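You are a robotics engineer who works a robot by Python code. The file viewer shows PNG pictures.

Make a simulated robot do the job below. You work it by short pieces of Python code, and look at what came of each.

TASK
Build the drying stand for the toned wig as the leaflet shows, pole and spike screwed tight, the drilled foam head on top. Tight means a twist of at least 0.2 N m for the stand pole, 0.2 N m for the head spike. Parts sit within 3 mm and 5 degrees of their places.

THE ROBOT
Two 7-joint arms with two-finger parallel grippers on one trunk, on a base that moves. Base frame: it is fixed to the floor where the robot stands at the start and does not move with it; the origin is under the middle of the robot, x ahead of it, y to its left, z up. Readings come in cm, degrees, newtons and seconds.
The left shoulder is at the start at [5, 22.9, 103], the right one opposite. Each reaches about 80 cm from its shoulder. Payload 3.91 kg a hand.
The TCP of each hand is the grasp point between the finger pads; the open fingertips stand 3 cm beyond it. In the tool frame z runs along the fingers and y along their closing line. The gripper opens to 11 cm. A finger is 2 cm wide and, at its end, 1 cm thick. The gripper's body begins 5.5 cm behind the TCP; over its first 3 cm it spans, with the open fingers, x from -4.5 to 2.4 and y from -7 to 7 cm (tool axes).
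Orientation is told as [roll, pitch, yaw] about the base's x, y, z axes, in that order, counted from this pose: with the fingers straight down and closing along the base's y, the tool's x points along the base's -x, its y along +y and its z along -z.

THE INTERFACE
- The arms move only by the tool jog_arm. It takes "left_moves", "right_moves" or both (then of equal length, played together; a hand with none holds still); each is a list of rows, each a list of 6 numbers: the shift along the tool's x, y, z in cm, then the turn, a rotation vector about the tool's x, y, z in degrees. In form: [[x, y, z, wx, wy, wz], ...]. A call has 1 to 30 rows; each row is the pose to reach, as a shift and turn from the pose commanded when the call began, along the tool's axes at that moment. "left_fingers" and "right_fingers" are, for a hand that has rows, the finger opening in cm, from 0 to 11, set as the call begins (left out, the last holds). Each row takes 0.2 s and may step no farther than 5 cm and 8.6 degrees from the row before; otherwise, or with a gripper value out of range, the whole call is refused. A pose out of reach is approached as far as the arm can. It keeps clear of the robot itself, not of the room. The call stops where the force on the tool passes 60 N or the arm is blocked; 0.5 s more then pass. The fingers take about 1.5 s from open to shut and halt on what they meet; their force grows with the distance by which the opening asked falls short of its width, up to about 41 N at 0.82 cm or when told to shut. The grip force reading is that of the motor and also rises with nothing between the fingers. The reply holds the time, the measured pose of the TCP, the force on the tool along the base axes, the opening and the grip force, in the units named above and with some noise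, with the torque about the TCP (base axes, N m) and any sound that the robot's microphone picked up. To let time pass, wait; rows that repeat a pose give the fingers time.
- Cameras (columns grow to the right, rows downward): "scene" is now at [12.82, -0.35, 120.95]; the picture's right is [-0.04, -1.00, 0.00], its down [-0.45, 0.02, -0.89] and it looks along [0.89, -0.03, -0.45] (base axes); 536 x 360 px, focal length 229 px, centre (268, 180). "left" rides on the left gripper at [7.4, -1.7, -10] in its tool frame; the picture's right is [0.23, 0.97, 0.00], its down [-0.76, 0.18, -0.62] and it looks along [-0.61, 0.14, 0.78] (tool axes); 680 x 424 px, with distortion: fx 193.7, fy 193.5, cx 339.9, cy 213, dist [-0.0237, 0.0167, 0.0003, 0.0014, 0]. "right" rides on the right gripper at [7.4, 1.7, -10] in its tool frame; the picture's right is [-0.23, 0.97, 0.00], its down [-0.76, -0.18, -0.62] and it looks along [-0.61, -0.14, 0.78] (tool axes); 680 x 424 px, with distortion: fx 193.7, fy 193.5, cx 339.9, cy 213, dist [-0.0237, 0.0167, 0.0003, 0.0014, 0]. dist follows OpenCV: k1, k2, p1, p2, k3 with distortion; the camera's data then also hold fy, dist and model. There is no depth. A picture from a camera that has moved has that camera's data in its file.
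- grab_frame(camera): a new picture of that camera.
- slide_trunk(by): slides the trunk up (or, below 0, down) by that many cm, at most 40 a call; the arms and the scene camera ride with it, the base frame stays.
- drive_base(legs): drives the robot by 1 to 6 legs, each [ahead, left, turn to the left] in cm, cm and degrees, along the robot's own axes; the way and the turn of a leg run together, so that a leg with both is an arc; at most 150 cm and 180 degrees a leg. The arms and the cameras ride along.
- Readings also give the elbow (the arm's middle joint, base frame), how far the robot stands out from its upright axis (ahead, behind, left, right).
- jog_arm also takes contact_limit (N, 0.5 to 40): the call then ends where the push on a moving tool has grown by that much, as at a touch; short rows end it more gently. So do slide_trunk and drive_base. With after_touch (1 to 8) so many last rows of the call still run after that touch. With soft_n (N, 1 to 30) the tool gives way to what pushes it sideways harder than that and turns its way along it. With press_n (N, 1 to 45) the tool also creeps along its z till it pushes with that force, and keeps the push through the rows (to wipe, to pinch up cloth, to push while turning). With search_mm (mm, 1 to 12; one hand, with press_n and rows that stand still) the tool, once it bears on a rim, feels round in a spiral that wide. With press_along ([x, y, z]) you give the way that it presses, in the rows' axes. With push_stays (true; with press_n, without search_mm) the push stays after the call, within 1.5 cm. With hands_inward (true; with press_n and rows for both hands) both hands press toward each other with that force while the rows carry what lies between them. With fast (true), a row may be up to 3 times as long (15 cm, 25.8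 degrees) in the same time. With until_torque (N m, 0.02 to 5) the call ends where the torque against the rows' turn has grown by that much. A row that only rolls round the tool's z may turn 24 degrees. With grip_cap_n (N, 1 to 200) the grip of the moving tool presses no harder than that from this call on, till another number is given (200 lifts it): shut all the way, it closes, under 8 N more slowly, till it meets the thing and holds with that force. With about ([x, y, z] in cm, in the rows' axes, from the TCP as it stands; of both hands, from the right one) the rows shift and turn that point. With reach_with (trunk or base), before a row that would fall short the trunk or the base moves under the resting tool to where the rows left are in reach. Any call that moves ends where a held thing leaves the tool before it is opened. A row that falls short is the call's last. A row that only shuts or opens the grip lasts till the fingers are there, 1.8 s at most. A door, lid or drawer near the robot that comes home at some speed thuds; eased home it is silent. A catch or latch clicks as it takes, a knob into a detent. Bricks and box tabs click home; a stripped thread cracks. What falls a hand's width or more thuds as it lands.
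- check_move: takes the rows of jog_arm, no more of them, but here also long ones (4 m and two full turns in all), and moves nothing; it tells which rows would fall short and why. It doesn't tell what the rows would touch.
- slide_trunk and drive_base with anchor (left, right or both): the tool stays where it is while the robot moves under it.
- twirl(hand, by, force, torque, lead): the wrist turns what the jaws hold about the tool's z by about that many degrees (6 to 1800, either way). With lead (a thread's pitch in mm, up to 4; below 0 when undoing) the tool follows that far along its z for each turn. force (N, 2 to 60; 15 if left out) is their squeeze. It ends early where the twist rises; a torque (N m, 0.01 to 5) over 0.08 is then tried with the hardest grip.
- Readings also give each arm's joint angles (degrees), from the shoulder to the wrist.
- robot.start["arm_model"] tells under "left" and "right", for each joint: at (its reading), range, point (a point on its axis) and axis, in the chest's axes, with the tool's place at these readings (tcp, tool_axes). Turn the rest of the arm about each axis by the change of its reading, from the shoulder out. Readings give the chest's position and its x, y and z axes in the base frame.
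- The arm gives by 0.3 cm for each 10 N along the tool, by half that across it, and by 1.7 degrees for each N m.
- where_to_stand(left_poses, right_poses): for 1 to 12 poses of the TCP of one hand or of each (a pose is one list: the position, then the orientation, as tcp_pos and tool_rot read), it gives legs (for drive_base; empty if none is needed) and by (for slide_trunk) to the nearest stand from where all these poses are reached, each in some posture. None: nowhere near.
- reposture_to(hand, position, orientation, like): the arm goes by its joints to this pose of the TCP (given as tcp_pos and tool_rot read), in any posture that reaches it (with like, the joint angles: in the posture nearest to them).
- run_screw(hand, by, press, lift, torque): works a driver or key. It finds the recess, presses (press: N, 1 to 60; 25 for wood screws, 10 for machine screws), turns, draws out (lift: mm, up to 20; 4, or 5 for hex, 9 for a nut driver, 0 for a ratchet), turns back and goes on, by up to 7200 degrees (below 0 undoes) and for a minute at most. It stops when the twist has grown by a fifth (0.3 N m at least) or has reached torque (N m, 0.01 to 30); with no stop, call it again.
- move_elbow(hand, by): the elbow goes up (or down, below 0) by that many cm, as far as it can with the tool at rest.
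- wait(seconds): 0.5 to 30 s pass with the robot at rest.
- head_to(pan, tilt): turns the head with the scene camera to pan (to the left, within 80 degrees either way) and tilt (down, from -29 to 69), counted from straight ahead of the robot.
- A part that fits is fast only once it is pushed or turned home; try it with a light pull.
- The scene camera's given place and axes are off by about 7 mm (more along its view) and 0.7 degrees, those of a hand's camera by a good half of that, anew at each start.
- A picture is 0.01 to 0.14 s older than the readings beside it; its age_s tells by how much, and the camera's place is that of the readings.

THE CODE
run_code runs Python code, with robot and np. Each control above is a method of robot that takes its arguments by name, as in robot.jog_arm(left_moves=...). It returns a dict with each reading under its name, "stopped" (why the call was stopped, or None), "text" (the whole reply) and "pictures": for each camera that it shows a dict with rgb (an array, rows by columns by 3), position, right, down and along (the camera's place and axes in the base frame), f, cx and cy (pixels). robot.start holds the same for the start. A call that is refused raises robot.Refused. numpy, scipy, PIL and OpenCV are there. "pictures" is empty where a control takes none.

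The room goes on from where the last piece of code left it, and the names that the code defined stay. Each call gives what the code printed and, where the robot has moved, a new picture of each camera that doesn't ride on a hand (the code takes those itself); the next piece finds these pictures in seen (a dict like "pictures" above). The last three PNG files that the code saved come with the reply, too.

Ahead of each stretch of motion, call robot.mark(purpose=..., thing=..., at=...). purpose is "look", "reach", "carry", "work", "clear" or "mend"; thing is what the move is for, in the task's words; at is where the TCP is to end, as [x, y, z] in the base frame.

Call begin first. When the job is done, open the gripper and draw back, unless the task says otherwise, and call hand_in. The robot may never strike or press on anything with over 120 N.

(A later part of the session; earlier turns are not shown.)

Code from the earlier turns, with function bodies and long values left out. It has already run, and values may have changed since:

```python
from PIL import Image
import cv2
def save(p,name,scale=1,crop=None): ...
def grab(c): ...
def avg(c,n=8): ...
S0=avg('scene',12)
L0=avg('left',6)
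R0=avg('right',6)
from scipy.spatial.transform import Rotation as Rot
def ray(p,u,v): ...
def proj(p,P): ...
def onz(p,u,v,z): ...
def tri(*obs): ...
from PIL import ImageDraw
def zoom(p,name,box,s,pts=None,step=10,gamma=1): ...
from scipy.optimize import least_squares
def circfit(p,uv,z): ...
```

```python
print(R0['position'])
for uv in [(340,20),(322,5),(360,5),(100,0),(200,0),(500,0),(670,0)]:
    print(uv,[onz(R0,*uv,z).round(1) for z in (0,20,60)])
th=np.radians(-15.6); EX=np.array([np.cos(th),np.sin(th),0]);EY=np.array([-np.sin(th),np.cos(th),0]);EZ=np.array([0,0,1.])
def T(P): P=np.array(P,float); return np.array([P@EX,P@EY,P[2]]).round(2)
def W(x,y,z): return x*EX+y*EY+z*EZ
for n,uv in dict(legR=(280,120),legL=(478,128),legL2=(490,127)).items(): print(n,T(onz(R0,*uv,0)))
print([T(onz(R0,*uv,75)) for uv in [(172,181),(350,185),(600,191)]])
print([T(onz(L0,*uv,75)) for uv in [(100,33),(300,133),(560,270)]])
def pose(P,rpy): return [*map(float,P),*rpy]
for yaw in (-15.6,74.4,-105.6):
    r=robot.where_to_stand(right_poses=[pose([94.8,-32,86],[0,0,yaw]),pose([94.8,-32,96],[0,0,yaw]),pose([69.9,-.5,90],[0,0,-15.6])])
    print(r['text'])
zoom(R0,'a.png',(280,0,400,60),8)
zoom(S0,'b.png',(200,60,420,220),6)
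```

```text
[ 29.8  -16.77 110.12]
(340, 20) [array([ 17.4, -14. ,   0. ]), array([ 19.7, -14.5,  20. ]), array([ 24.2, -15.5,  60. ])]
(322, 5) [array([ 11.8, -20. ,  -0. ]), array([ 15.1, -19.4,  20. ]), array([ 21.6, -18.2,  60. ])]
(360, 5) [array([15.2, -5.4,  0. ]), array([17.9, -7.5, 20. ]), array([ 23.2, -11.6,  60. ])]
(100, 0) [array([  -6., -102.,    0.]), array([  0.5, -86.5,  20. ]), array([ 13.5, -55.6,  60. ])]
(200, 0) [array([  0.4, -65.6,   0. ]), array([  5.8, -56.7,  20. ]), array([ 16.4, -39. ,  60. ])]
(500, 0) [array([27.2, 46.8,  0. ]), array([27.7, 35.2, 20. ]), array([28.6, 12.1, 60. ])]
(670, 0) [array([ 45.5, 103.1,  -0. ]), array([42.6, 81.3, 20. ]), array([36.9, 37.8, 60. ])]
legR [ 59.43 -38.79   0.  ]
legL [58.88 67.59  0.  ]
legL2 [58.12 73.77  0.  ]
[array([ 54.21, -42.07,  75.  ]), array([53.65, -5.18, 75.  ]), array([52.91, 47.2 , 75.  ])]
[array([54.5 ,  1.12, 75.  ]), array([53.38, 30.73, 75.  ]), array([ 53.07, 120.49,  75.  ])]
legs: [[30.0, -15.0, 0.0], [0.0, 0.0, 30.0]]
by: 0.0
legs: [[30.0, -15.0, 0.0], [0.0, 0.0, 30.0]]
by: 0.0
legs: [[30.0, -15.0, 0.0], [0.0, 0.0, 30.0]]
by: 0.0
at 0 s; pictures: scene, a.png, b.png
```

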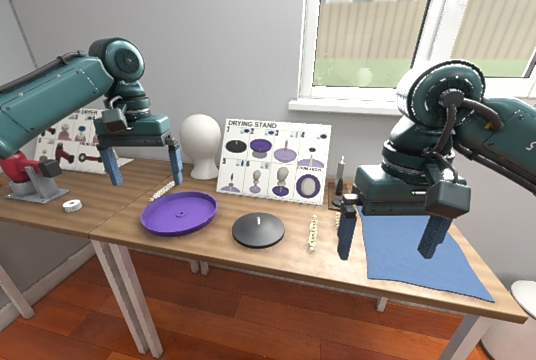

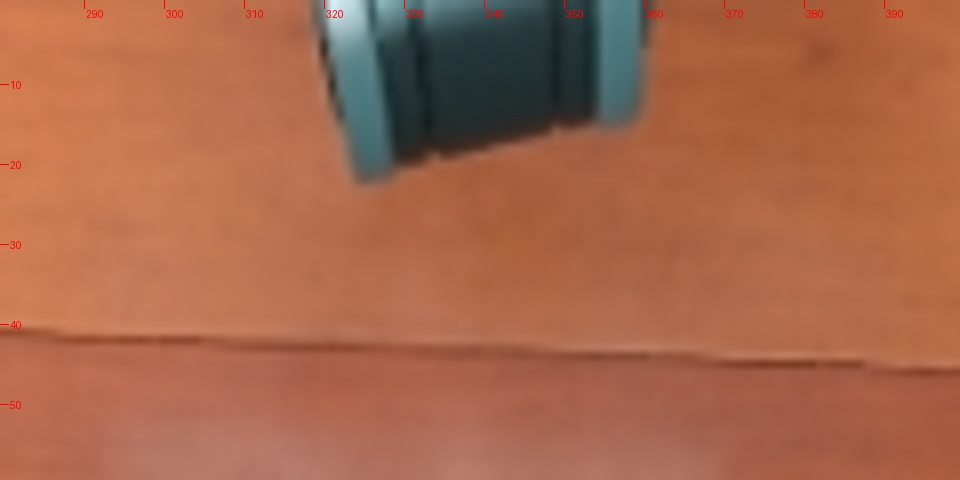

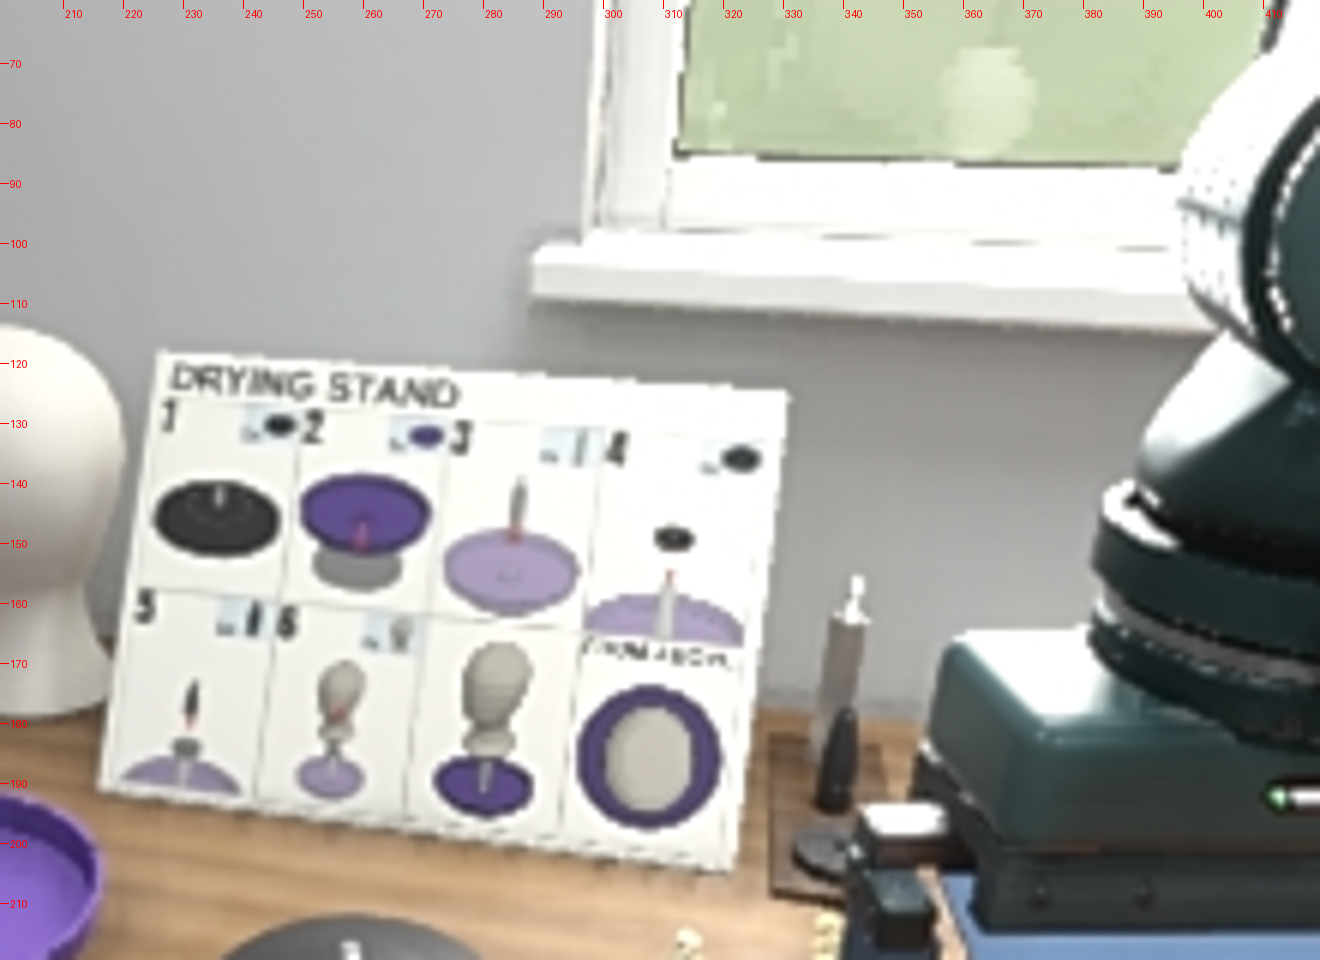

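```python
AM=robot.start['arm_model']
R0TOOL=np.diag([-1.,1,-1])
def rpy2R(rpy): return Rot.from_euler('xyz',rpy,degrees=True).as_matrix()@R0TOOL
def R2rpy(R): return Rot.from_matrix(R@R0TOOL).as_euler('xyz',degrees=True)
def fk(h,q):
    m=AM[h];R=np.eye(3);t=np.zeros(3);pts=[]
    for i in range(7):
        p=np.array(m['point'][i]);a=np.array(m['axis'][i]);a=a/np.linalg.norm(a)
        pts.append(R@p+t)
        Ri=Rot.from_rotvec(a*np.radians(q[i]-m['at'][i])).as_matrix()
        t=R@(p-Ri@p)+t;R=R@Ri
    return R@np.array(m['tcp'])+t,R@np.array(m['tool_axes']).T,np.array(pts)
def ik(h,P,R,chest,head=0,q0=None):
    Rc=Rot.from_euler('z',head,degrees=True).as_matrix()
    P=Rc.T@(np.array(P)-chest);R=Rc.T@R
    lo,hi=np.array(AM[h]['range']).T
    q0=np.clip(np.array(AM[h]['at'] if q0 is None else q0,float),lo+.01,hi-.01)
    def f(q):
        p,r,_=fk(h,q);return np.r_[p-P,30*Rot.from_matrix(r@R.T).as_rotvec(),.002*(q-q0)]
    s=least_squares(f,q0,bounds=(lo,hi));pts=fk(h,s.x)[2]@Rc.T+chest
    return s.x.round(0),np.abs(s.fun[:6]).max().round(2),pts[3].round(0)
ch=np.array([34,5,111.])
for n,h,P,rpy in [('pole','right',[94.8,-32,86],[0,0,-15.6]),('poleup','right',[94.8,-32,95],[0,0,-15.6]),('pole90','right',[94.8,-32,86],[0,0,74.4]),('scr','right',[70,-.5,89],[0,0,0]),('spk','right',[70,-.5,103],[0,0,0]),
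  ('tray','left',[78,37.5,78],[0,0,0]),('tray2','left',[70,11.5,84],[0,0,0]),('head','left',[111,27,81],[0,-80,0]),('head2','left',[70,-.5,108],[0,-80,-60])]:
    print(n,ik(h,P,rpy2R(rpy),ch))
for x in (104,107,111):
    o,d=ray(S0,288.5,108.5);print(T(o+d*(x-o@EX)/(d@EX)))
```

```text
pole (array([  80.,   36.,  -81.,   45.,  -98.,   87., -156.]), np.float64(0.0), array([ 65., -35., 107.]))
poleup (array([  89.,   37.,  -80.,   47.,  -97.,   96., -155.]), np.float64(0.0), array([ 65., -35., 111.]))
pole90 (array([ 112.,   39., -147.,   97., -109.,   42., -172.]), np.float64(13.11), array([ 63., -36., 119.]))
scr (array([  76.,   27.,  -81.,  116., -100.,   98.,  -92.]), np.float64(0.0), array([ 67., -30., 104.]))
spk (array([ 92.,  25., -71., 113., -80., 107., -90.]), np.float64(0.0), array([ 68., -29., 113.]))
tray (array([ 68.,  62., -87.,  99.,  77., -76.,  39.]), np.float64(0.0), array([ 54.,  54., 105.]))
tray2 (array([ 69.,  29., -83., 115.,  72., -95.,  85.]), np.float64(0.0), array([ 65.,  41., 101.]))
head (array([  68.,   15., -106.,   33.,  -37.,  -27.,  140.]), np.float64(0.01), array([67., 34., 99.]))
head2 (array([ 58.,  30., -59., 140.,  30., -54.,  43.]), np.float64(0.0), array([63., 42., 97.]))
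[104.    16.9  105.79]
[107.    17.35 105.3 ]
[111.    17.95 104.63]
at 0 s; pictures: none, as the robot has not moved
```

```python
ST=dict(robot.start)
def upd(r,show=True):
    global ST
    ST=r
    if show: print('\n'.join(l for l in r['text'].split('\n') if not l.startswith(('chest axes','trunk travel'))))
    return r
robot.mark(purpose='reach',thing='drip tray',at=[78,37.5,78])
upd(robot.slide_trunk(by=8),False)
upd(robot.head_to(pan=0,tilt=52))
S1=avg('scene',6);save(S1,'a.png',2.5)
print({k:v for k,v in S1.items() if k!='rgb'})
```

```text
time_s: 2.8
left_tcp_pos: [54.83, 21.95, 110.72]
left_tool_rot: [0.0, 0.0, 0.0]
left_ft_force: [0.8, -0.3, -0.7]
left_ft_torque: [-0.03, 0.01, 0.0]
left_grip_width: 11.01
left_finger_force: 0.1
left_joint angles: [101.9, 30.3, -73.1, 66.2, 90.5, -115.0, 37.6]
left_elbow: [31.96, 36.81, 117.08]
right_tcp_pos: [37.34, -18.45, 108.0]
right_tool_rot: [0.1, -0.2, 0.0]
right_ft_force: [-0.3, 0.4, -0.8]
right_ft_torque: [0.02, -0.02, -0.01]
right_grip_width: 11.02
right_finger_force: 0.1
right_joint angles: [95.1, 45.5, -63.8, 114.4, -73.1, 115.2, -106.4]
right_elbow: [27.72, -43.93, 113.73]
robot x, y, heading: [0.22, -0.43, -0.0]
stands out: [59.6, 29.5, 43.9, 50.6]
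chest position: [0.01, 0.13, 110.69]
head pan, tilt: [-0.1, 51.9]
{'position': array([ 1.096e+01, -1.000e-02,  1.247e+02]), 'right': array([-0.0016, -1.    ,  0.    ]), 'down': array([-0.7872,  0.0013, -0.6167]), 'along': array([ 0.6167, -0.001 , -0.7872]), 'f': 228.8, 'cx': 268.0, 'cy': 180.0, 'age_s': 0.112}
at 3 s; pictures: scene, a.png
```

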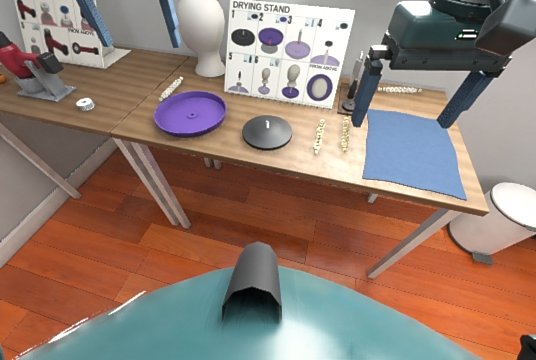

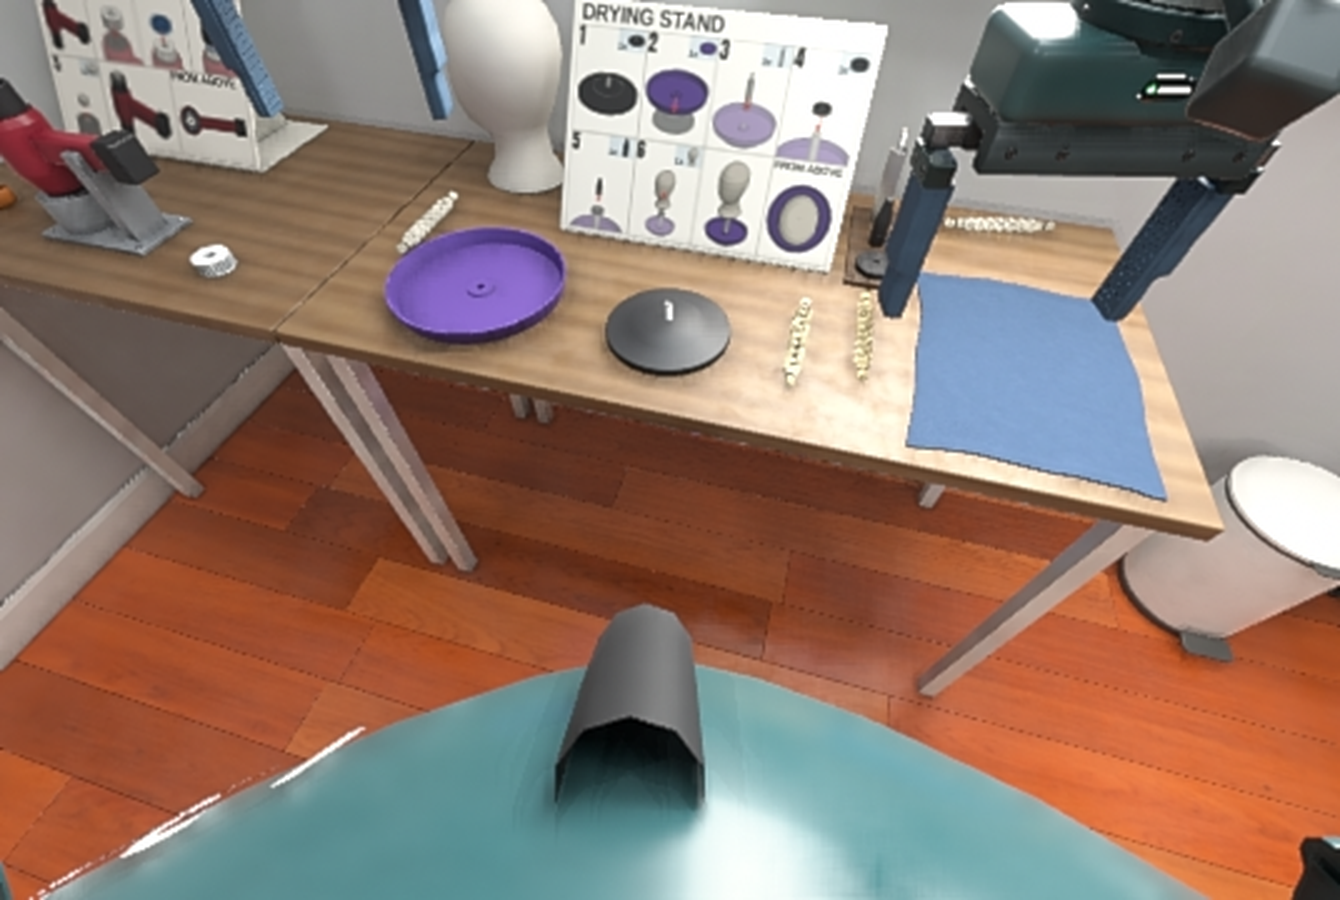

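```python
L1=avg('left',4);R1=avg('right',4)
save(L1,'l.png',2);save(R1,'r.png',2);zoom(R1,'a.png',(280,0,400,60),8)
print(R1['position'],R0['position'])
```

```text
[ 29.84 -16.68 118.05] [ 29.8  -16.77 110.12]
at 3 s; pictures: l.png, r.png, a.png
```

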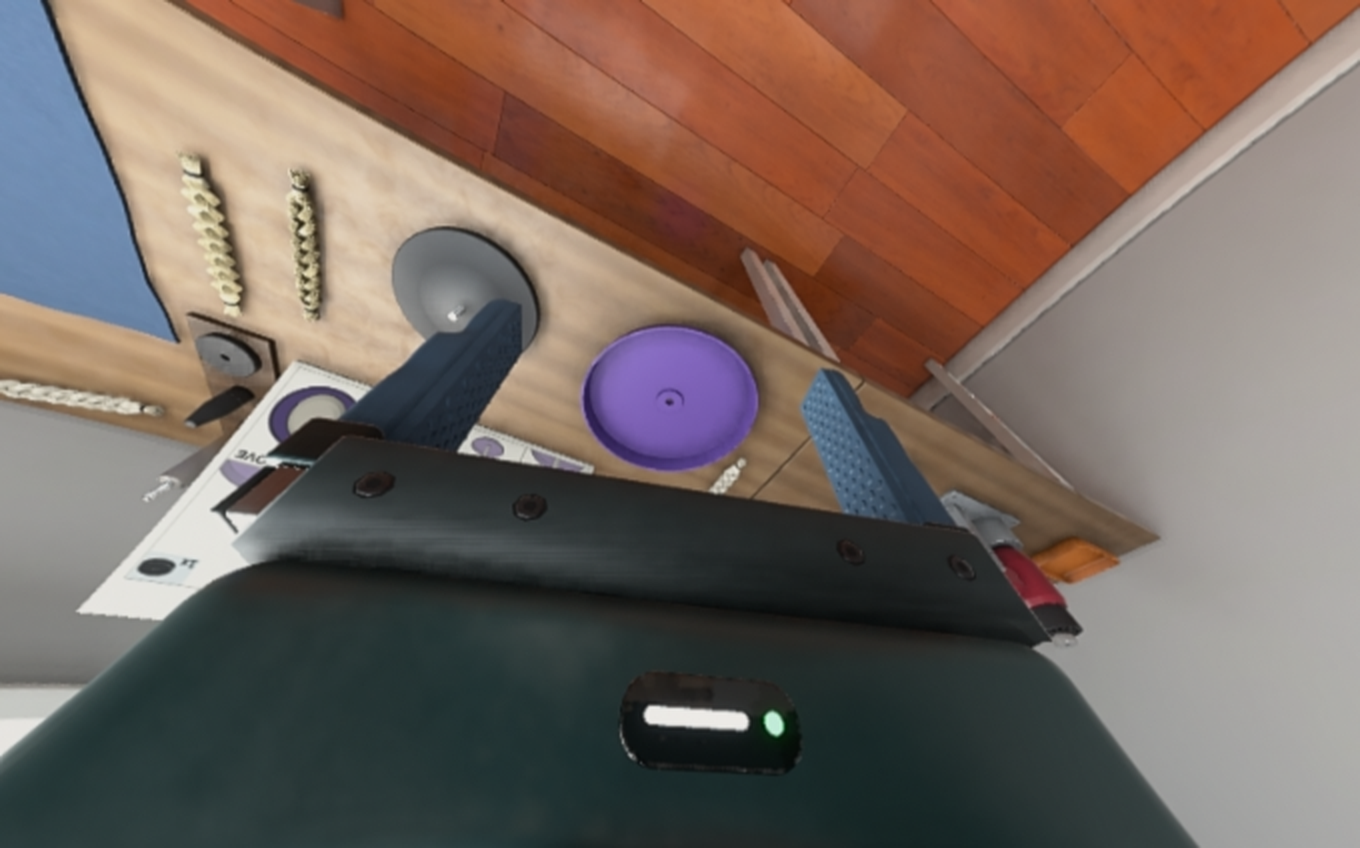

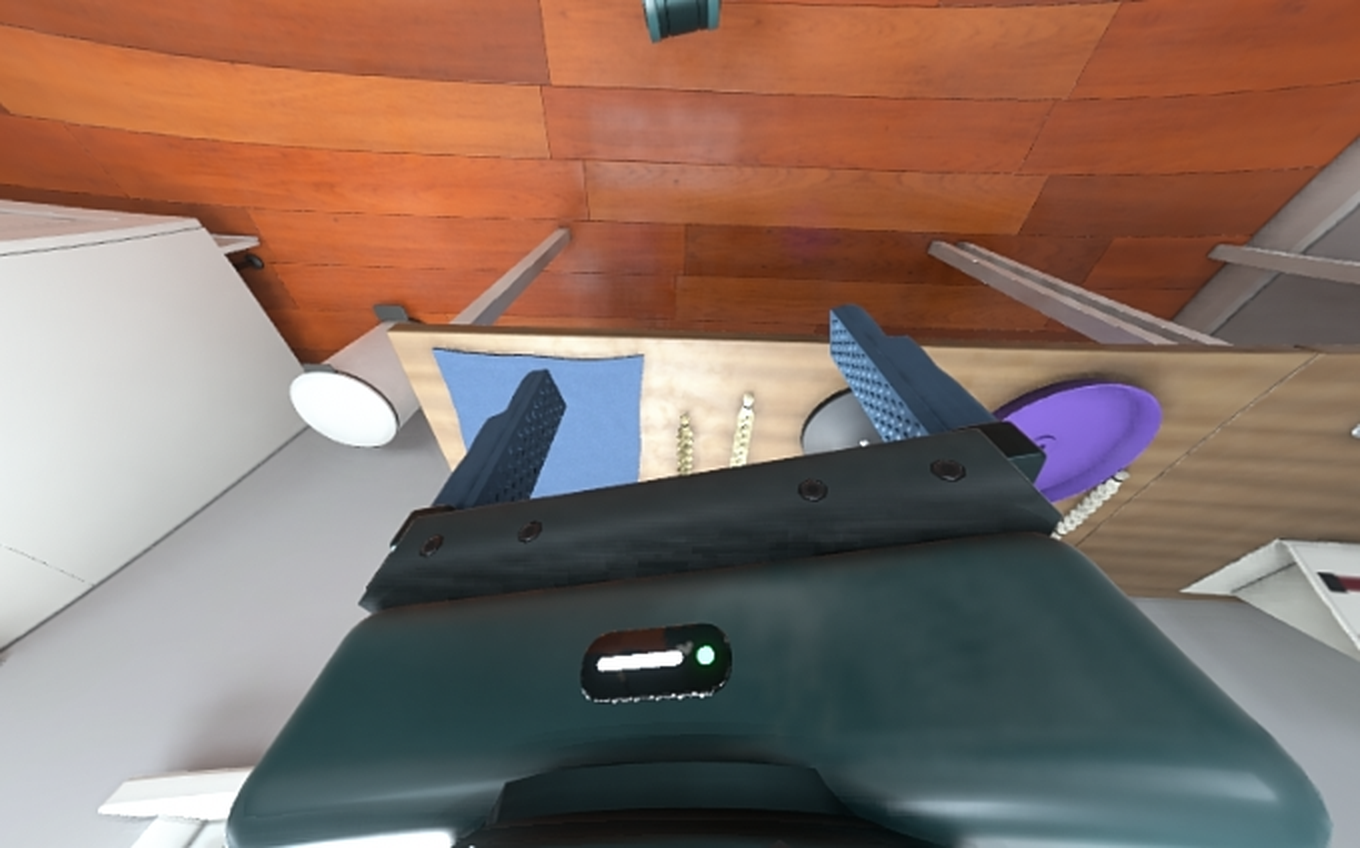

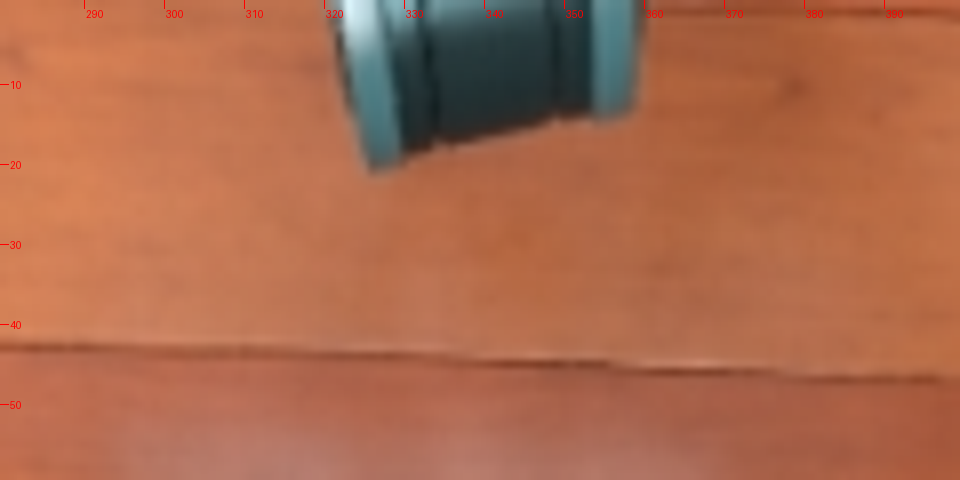

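```python
upd(robot.drive_base(legs=[[33,5,0]]))
S2=avg('scene',8);L2=avg('left',4);R2=avg('right',4)
save(S2,'s.png',3);save(L2,'l.png',2);save(R2,'r.png',2)
```

```text
time_s: 5.3
left_tcp_pos: [87.94, 27.09, 110.74]
left_tool_rot: [0.0, 0.0, 0.1]
left_ft_force: [-0.2, -0.1, -0.2]
left_ft_torque: [0.01, 0.06, 0.02]
left_grip_width: 11.01
left_finger_force: 0.0
left_joint angles: [101.9, 30.3, -73.1, 66.2, 90.5, -115.0, 37.6]
left_elbow: [65.19, 41.99, 116.91]
right_tcp_pos: [70.45, -13.38, 107.92]
right_tool_rot: [0.1, -0.2, 0.1]
right_ft_force: [-0.3, 0.6, -0.2]
right_ft_torque: [0.03, 0.01, 0.02]
right_grip_width: 11.02
right_finger_force: 0.1
right_joint angles: [95.1, 45.5, -63.8, 114.4, -73.1, 115.2, -106.4]
right_elbow: [61.09, -38.83, 113.72]
robot x, y, heading: [33.06, 5.05, 0.2]
stands out: [59.6, 29.5, 43.9, 50.6]
chest position: [33.19, 5.01, 110.75]
head pan, tilt: [-0.1, 51.9]
at 5 s; pictures: scene, s.png, l.png, r.png
```

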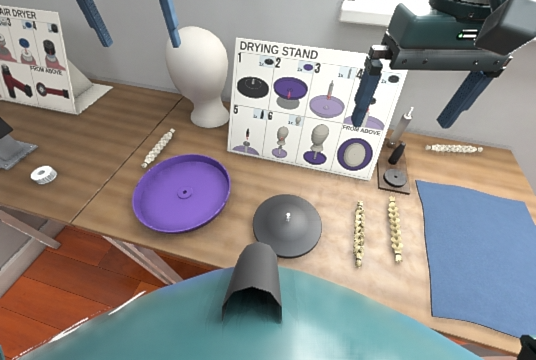

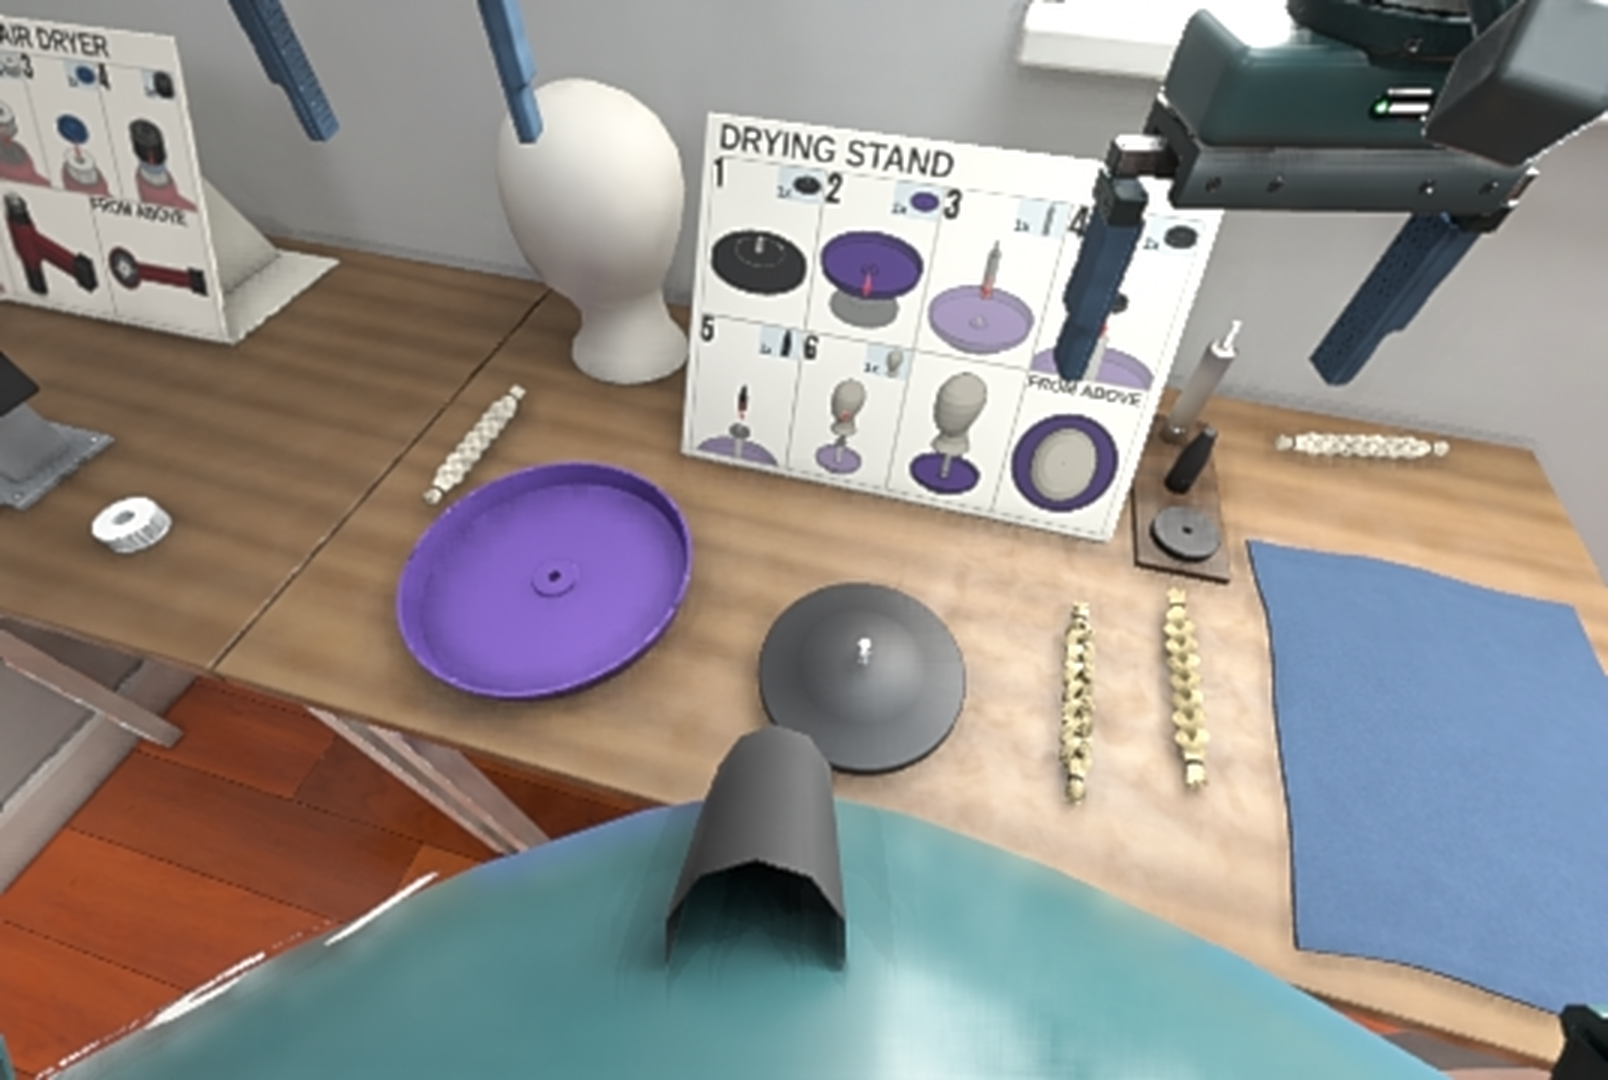

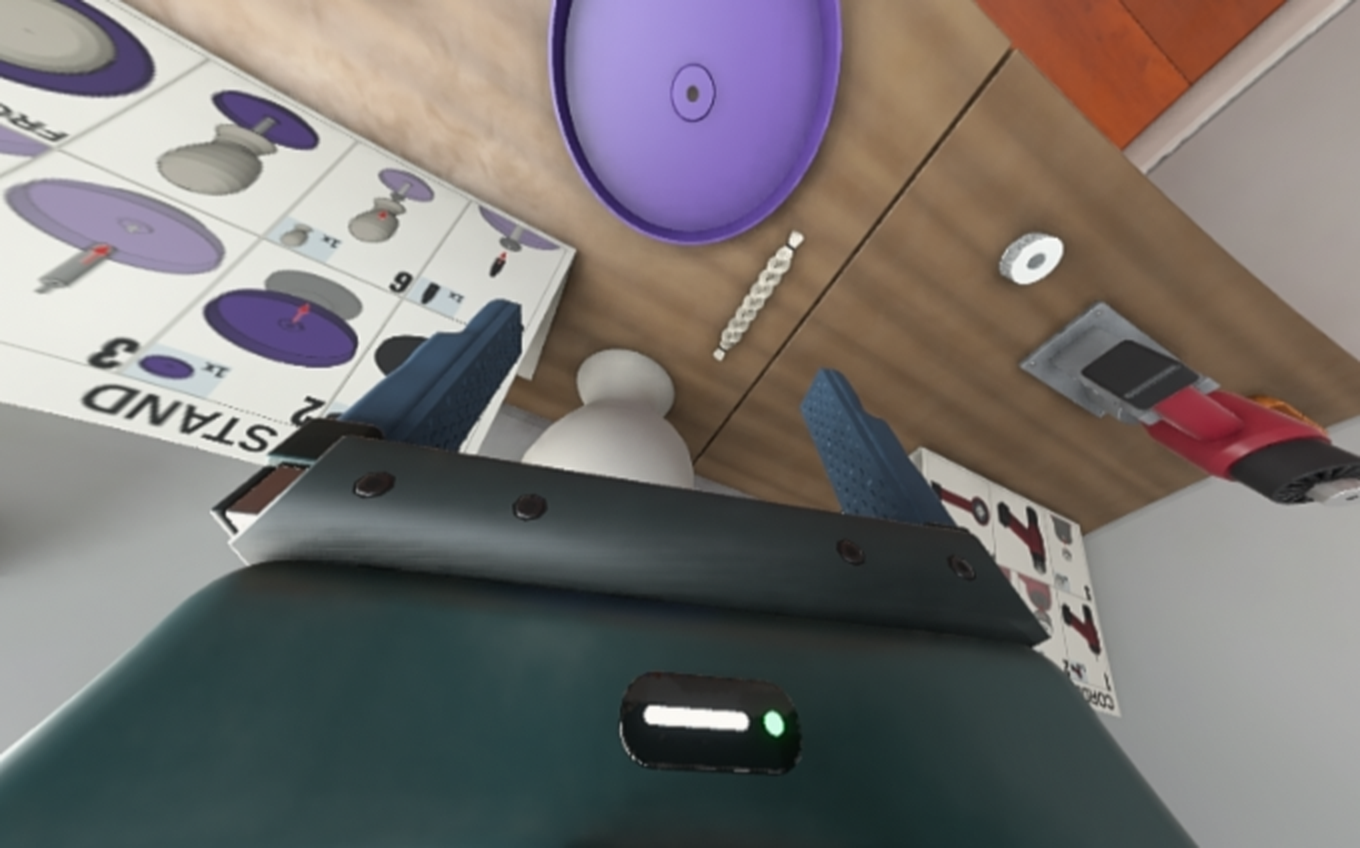

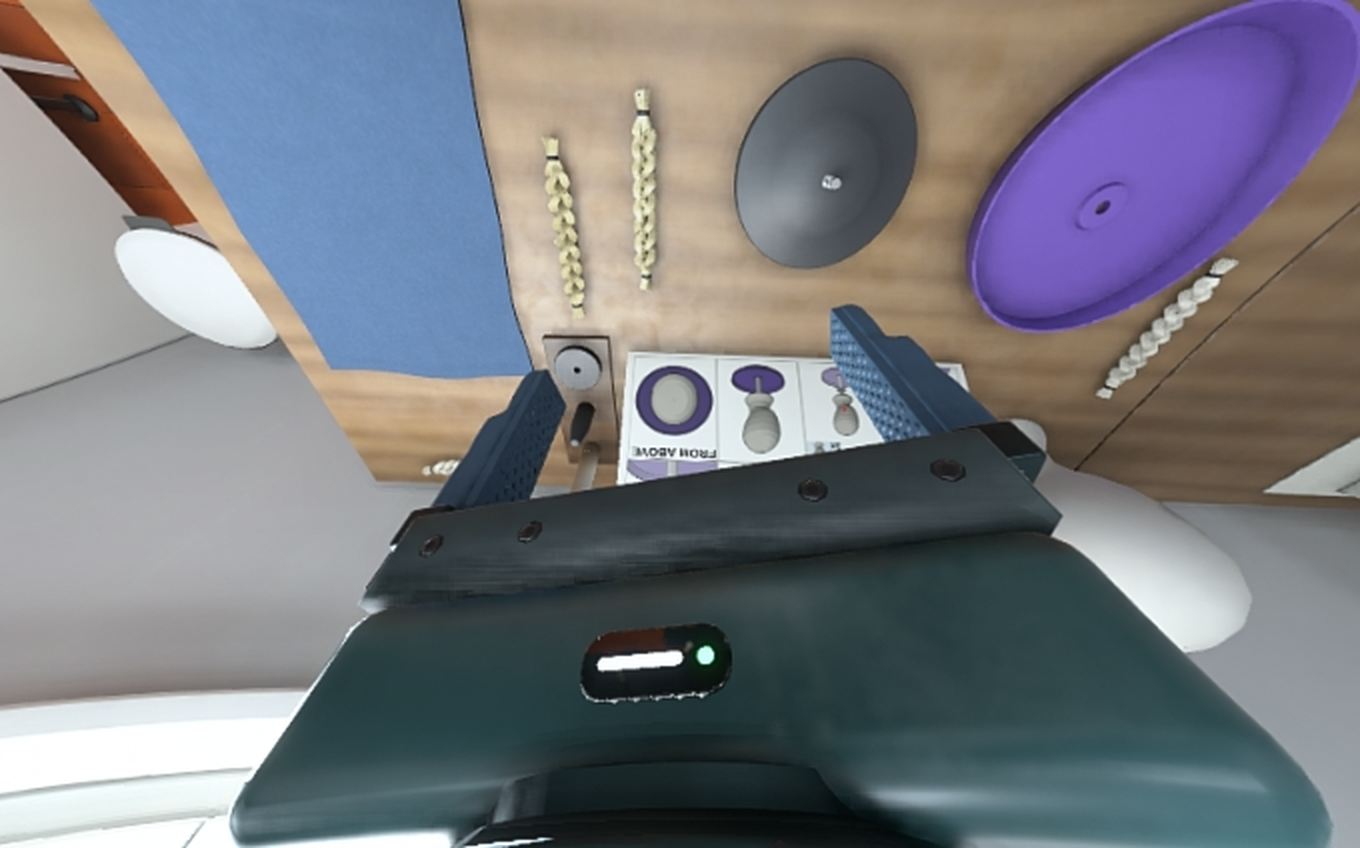

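```python
zoom(S2,'a.png',(340,95,440,205),12,step=5)
zoom(S2,'b.png',(125,140,330,265),7)
zoom(R2,'c.png',(255,160,335,255),13,step=5)
```

```text
at 5 s; pictures: a.png, b.png, c.png
```

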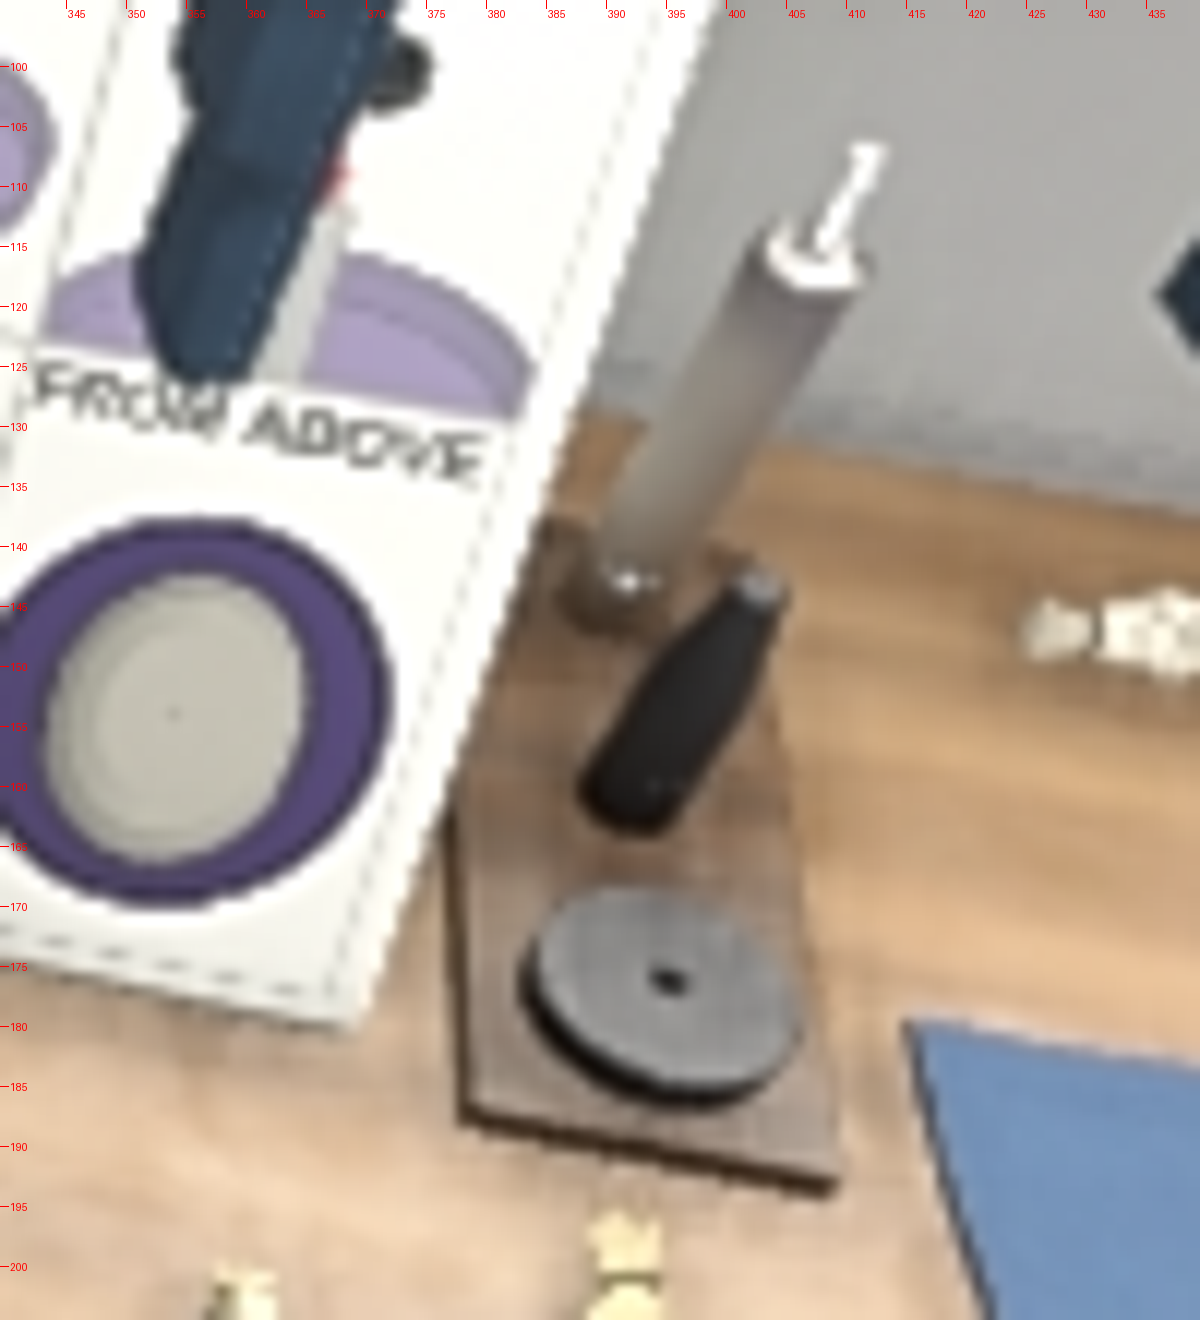

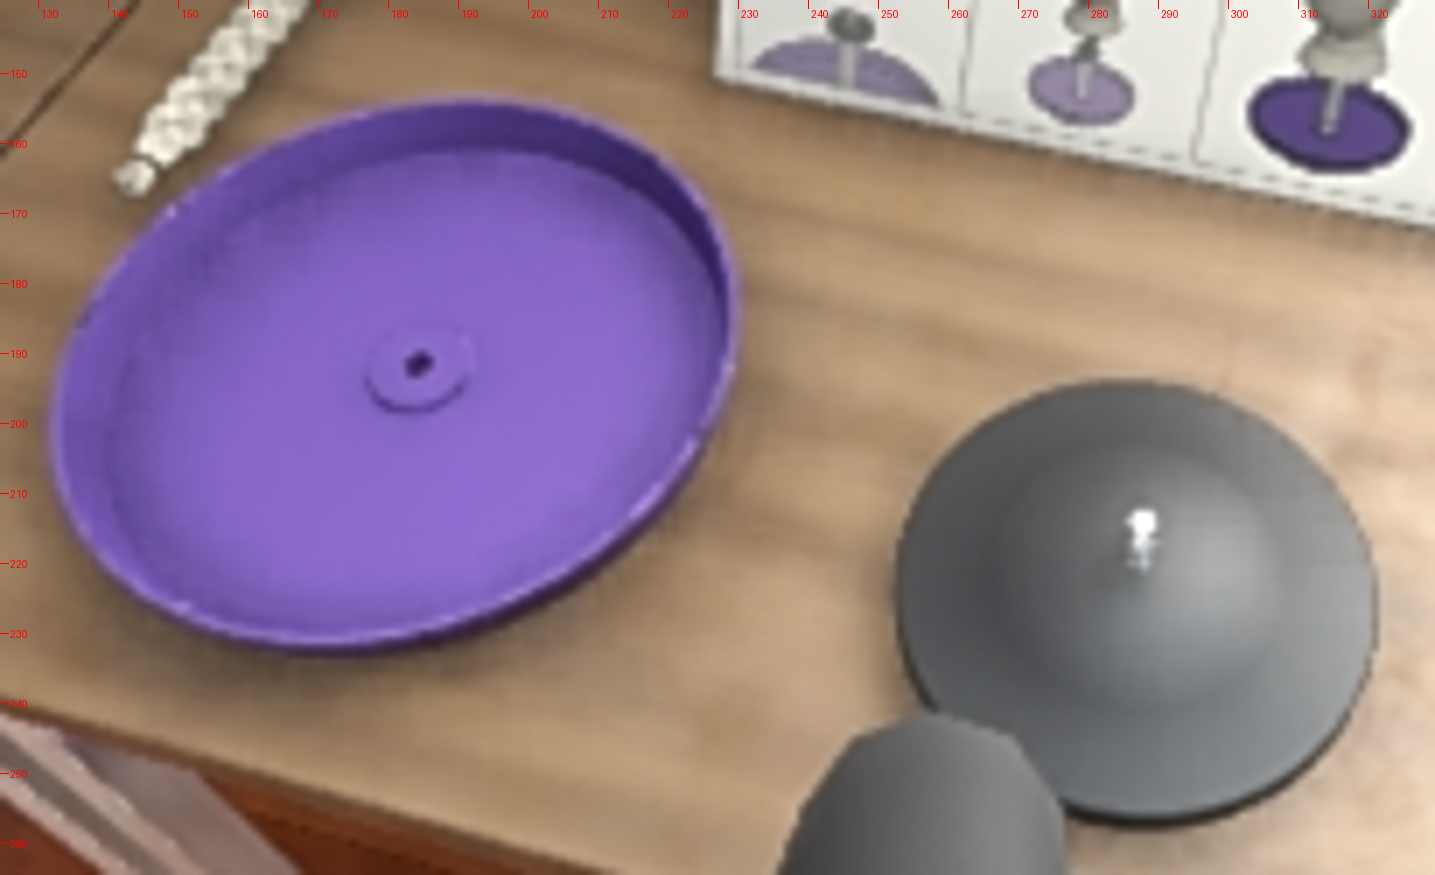

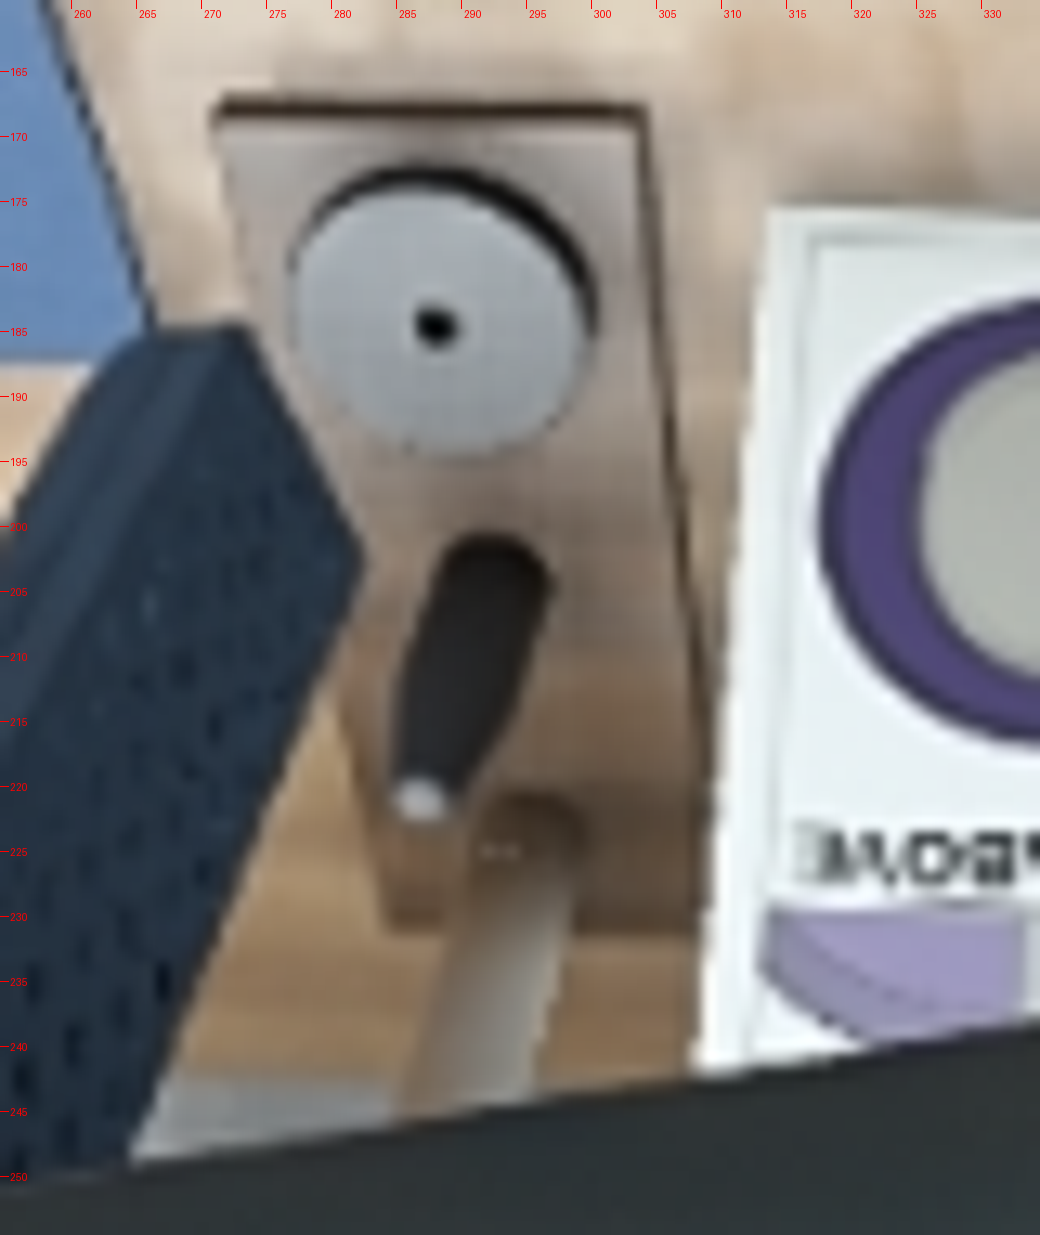

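```python
zoom(R2,'a.png',(360,20,630,210),6)
zoom(L1,'b.png',(30,100,310,320),6)
zoom(L2,'c.png',(250,0,540,250),5)
```

```text
at 5 s; pictures: a.png, b.png, c.png
```

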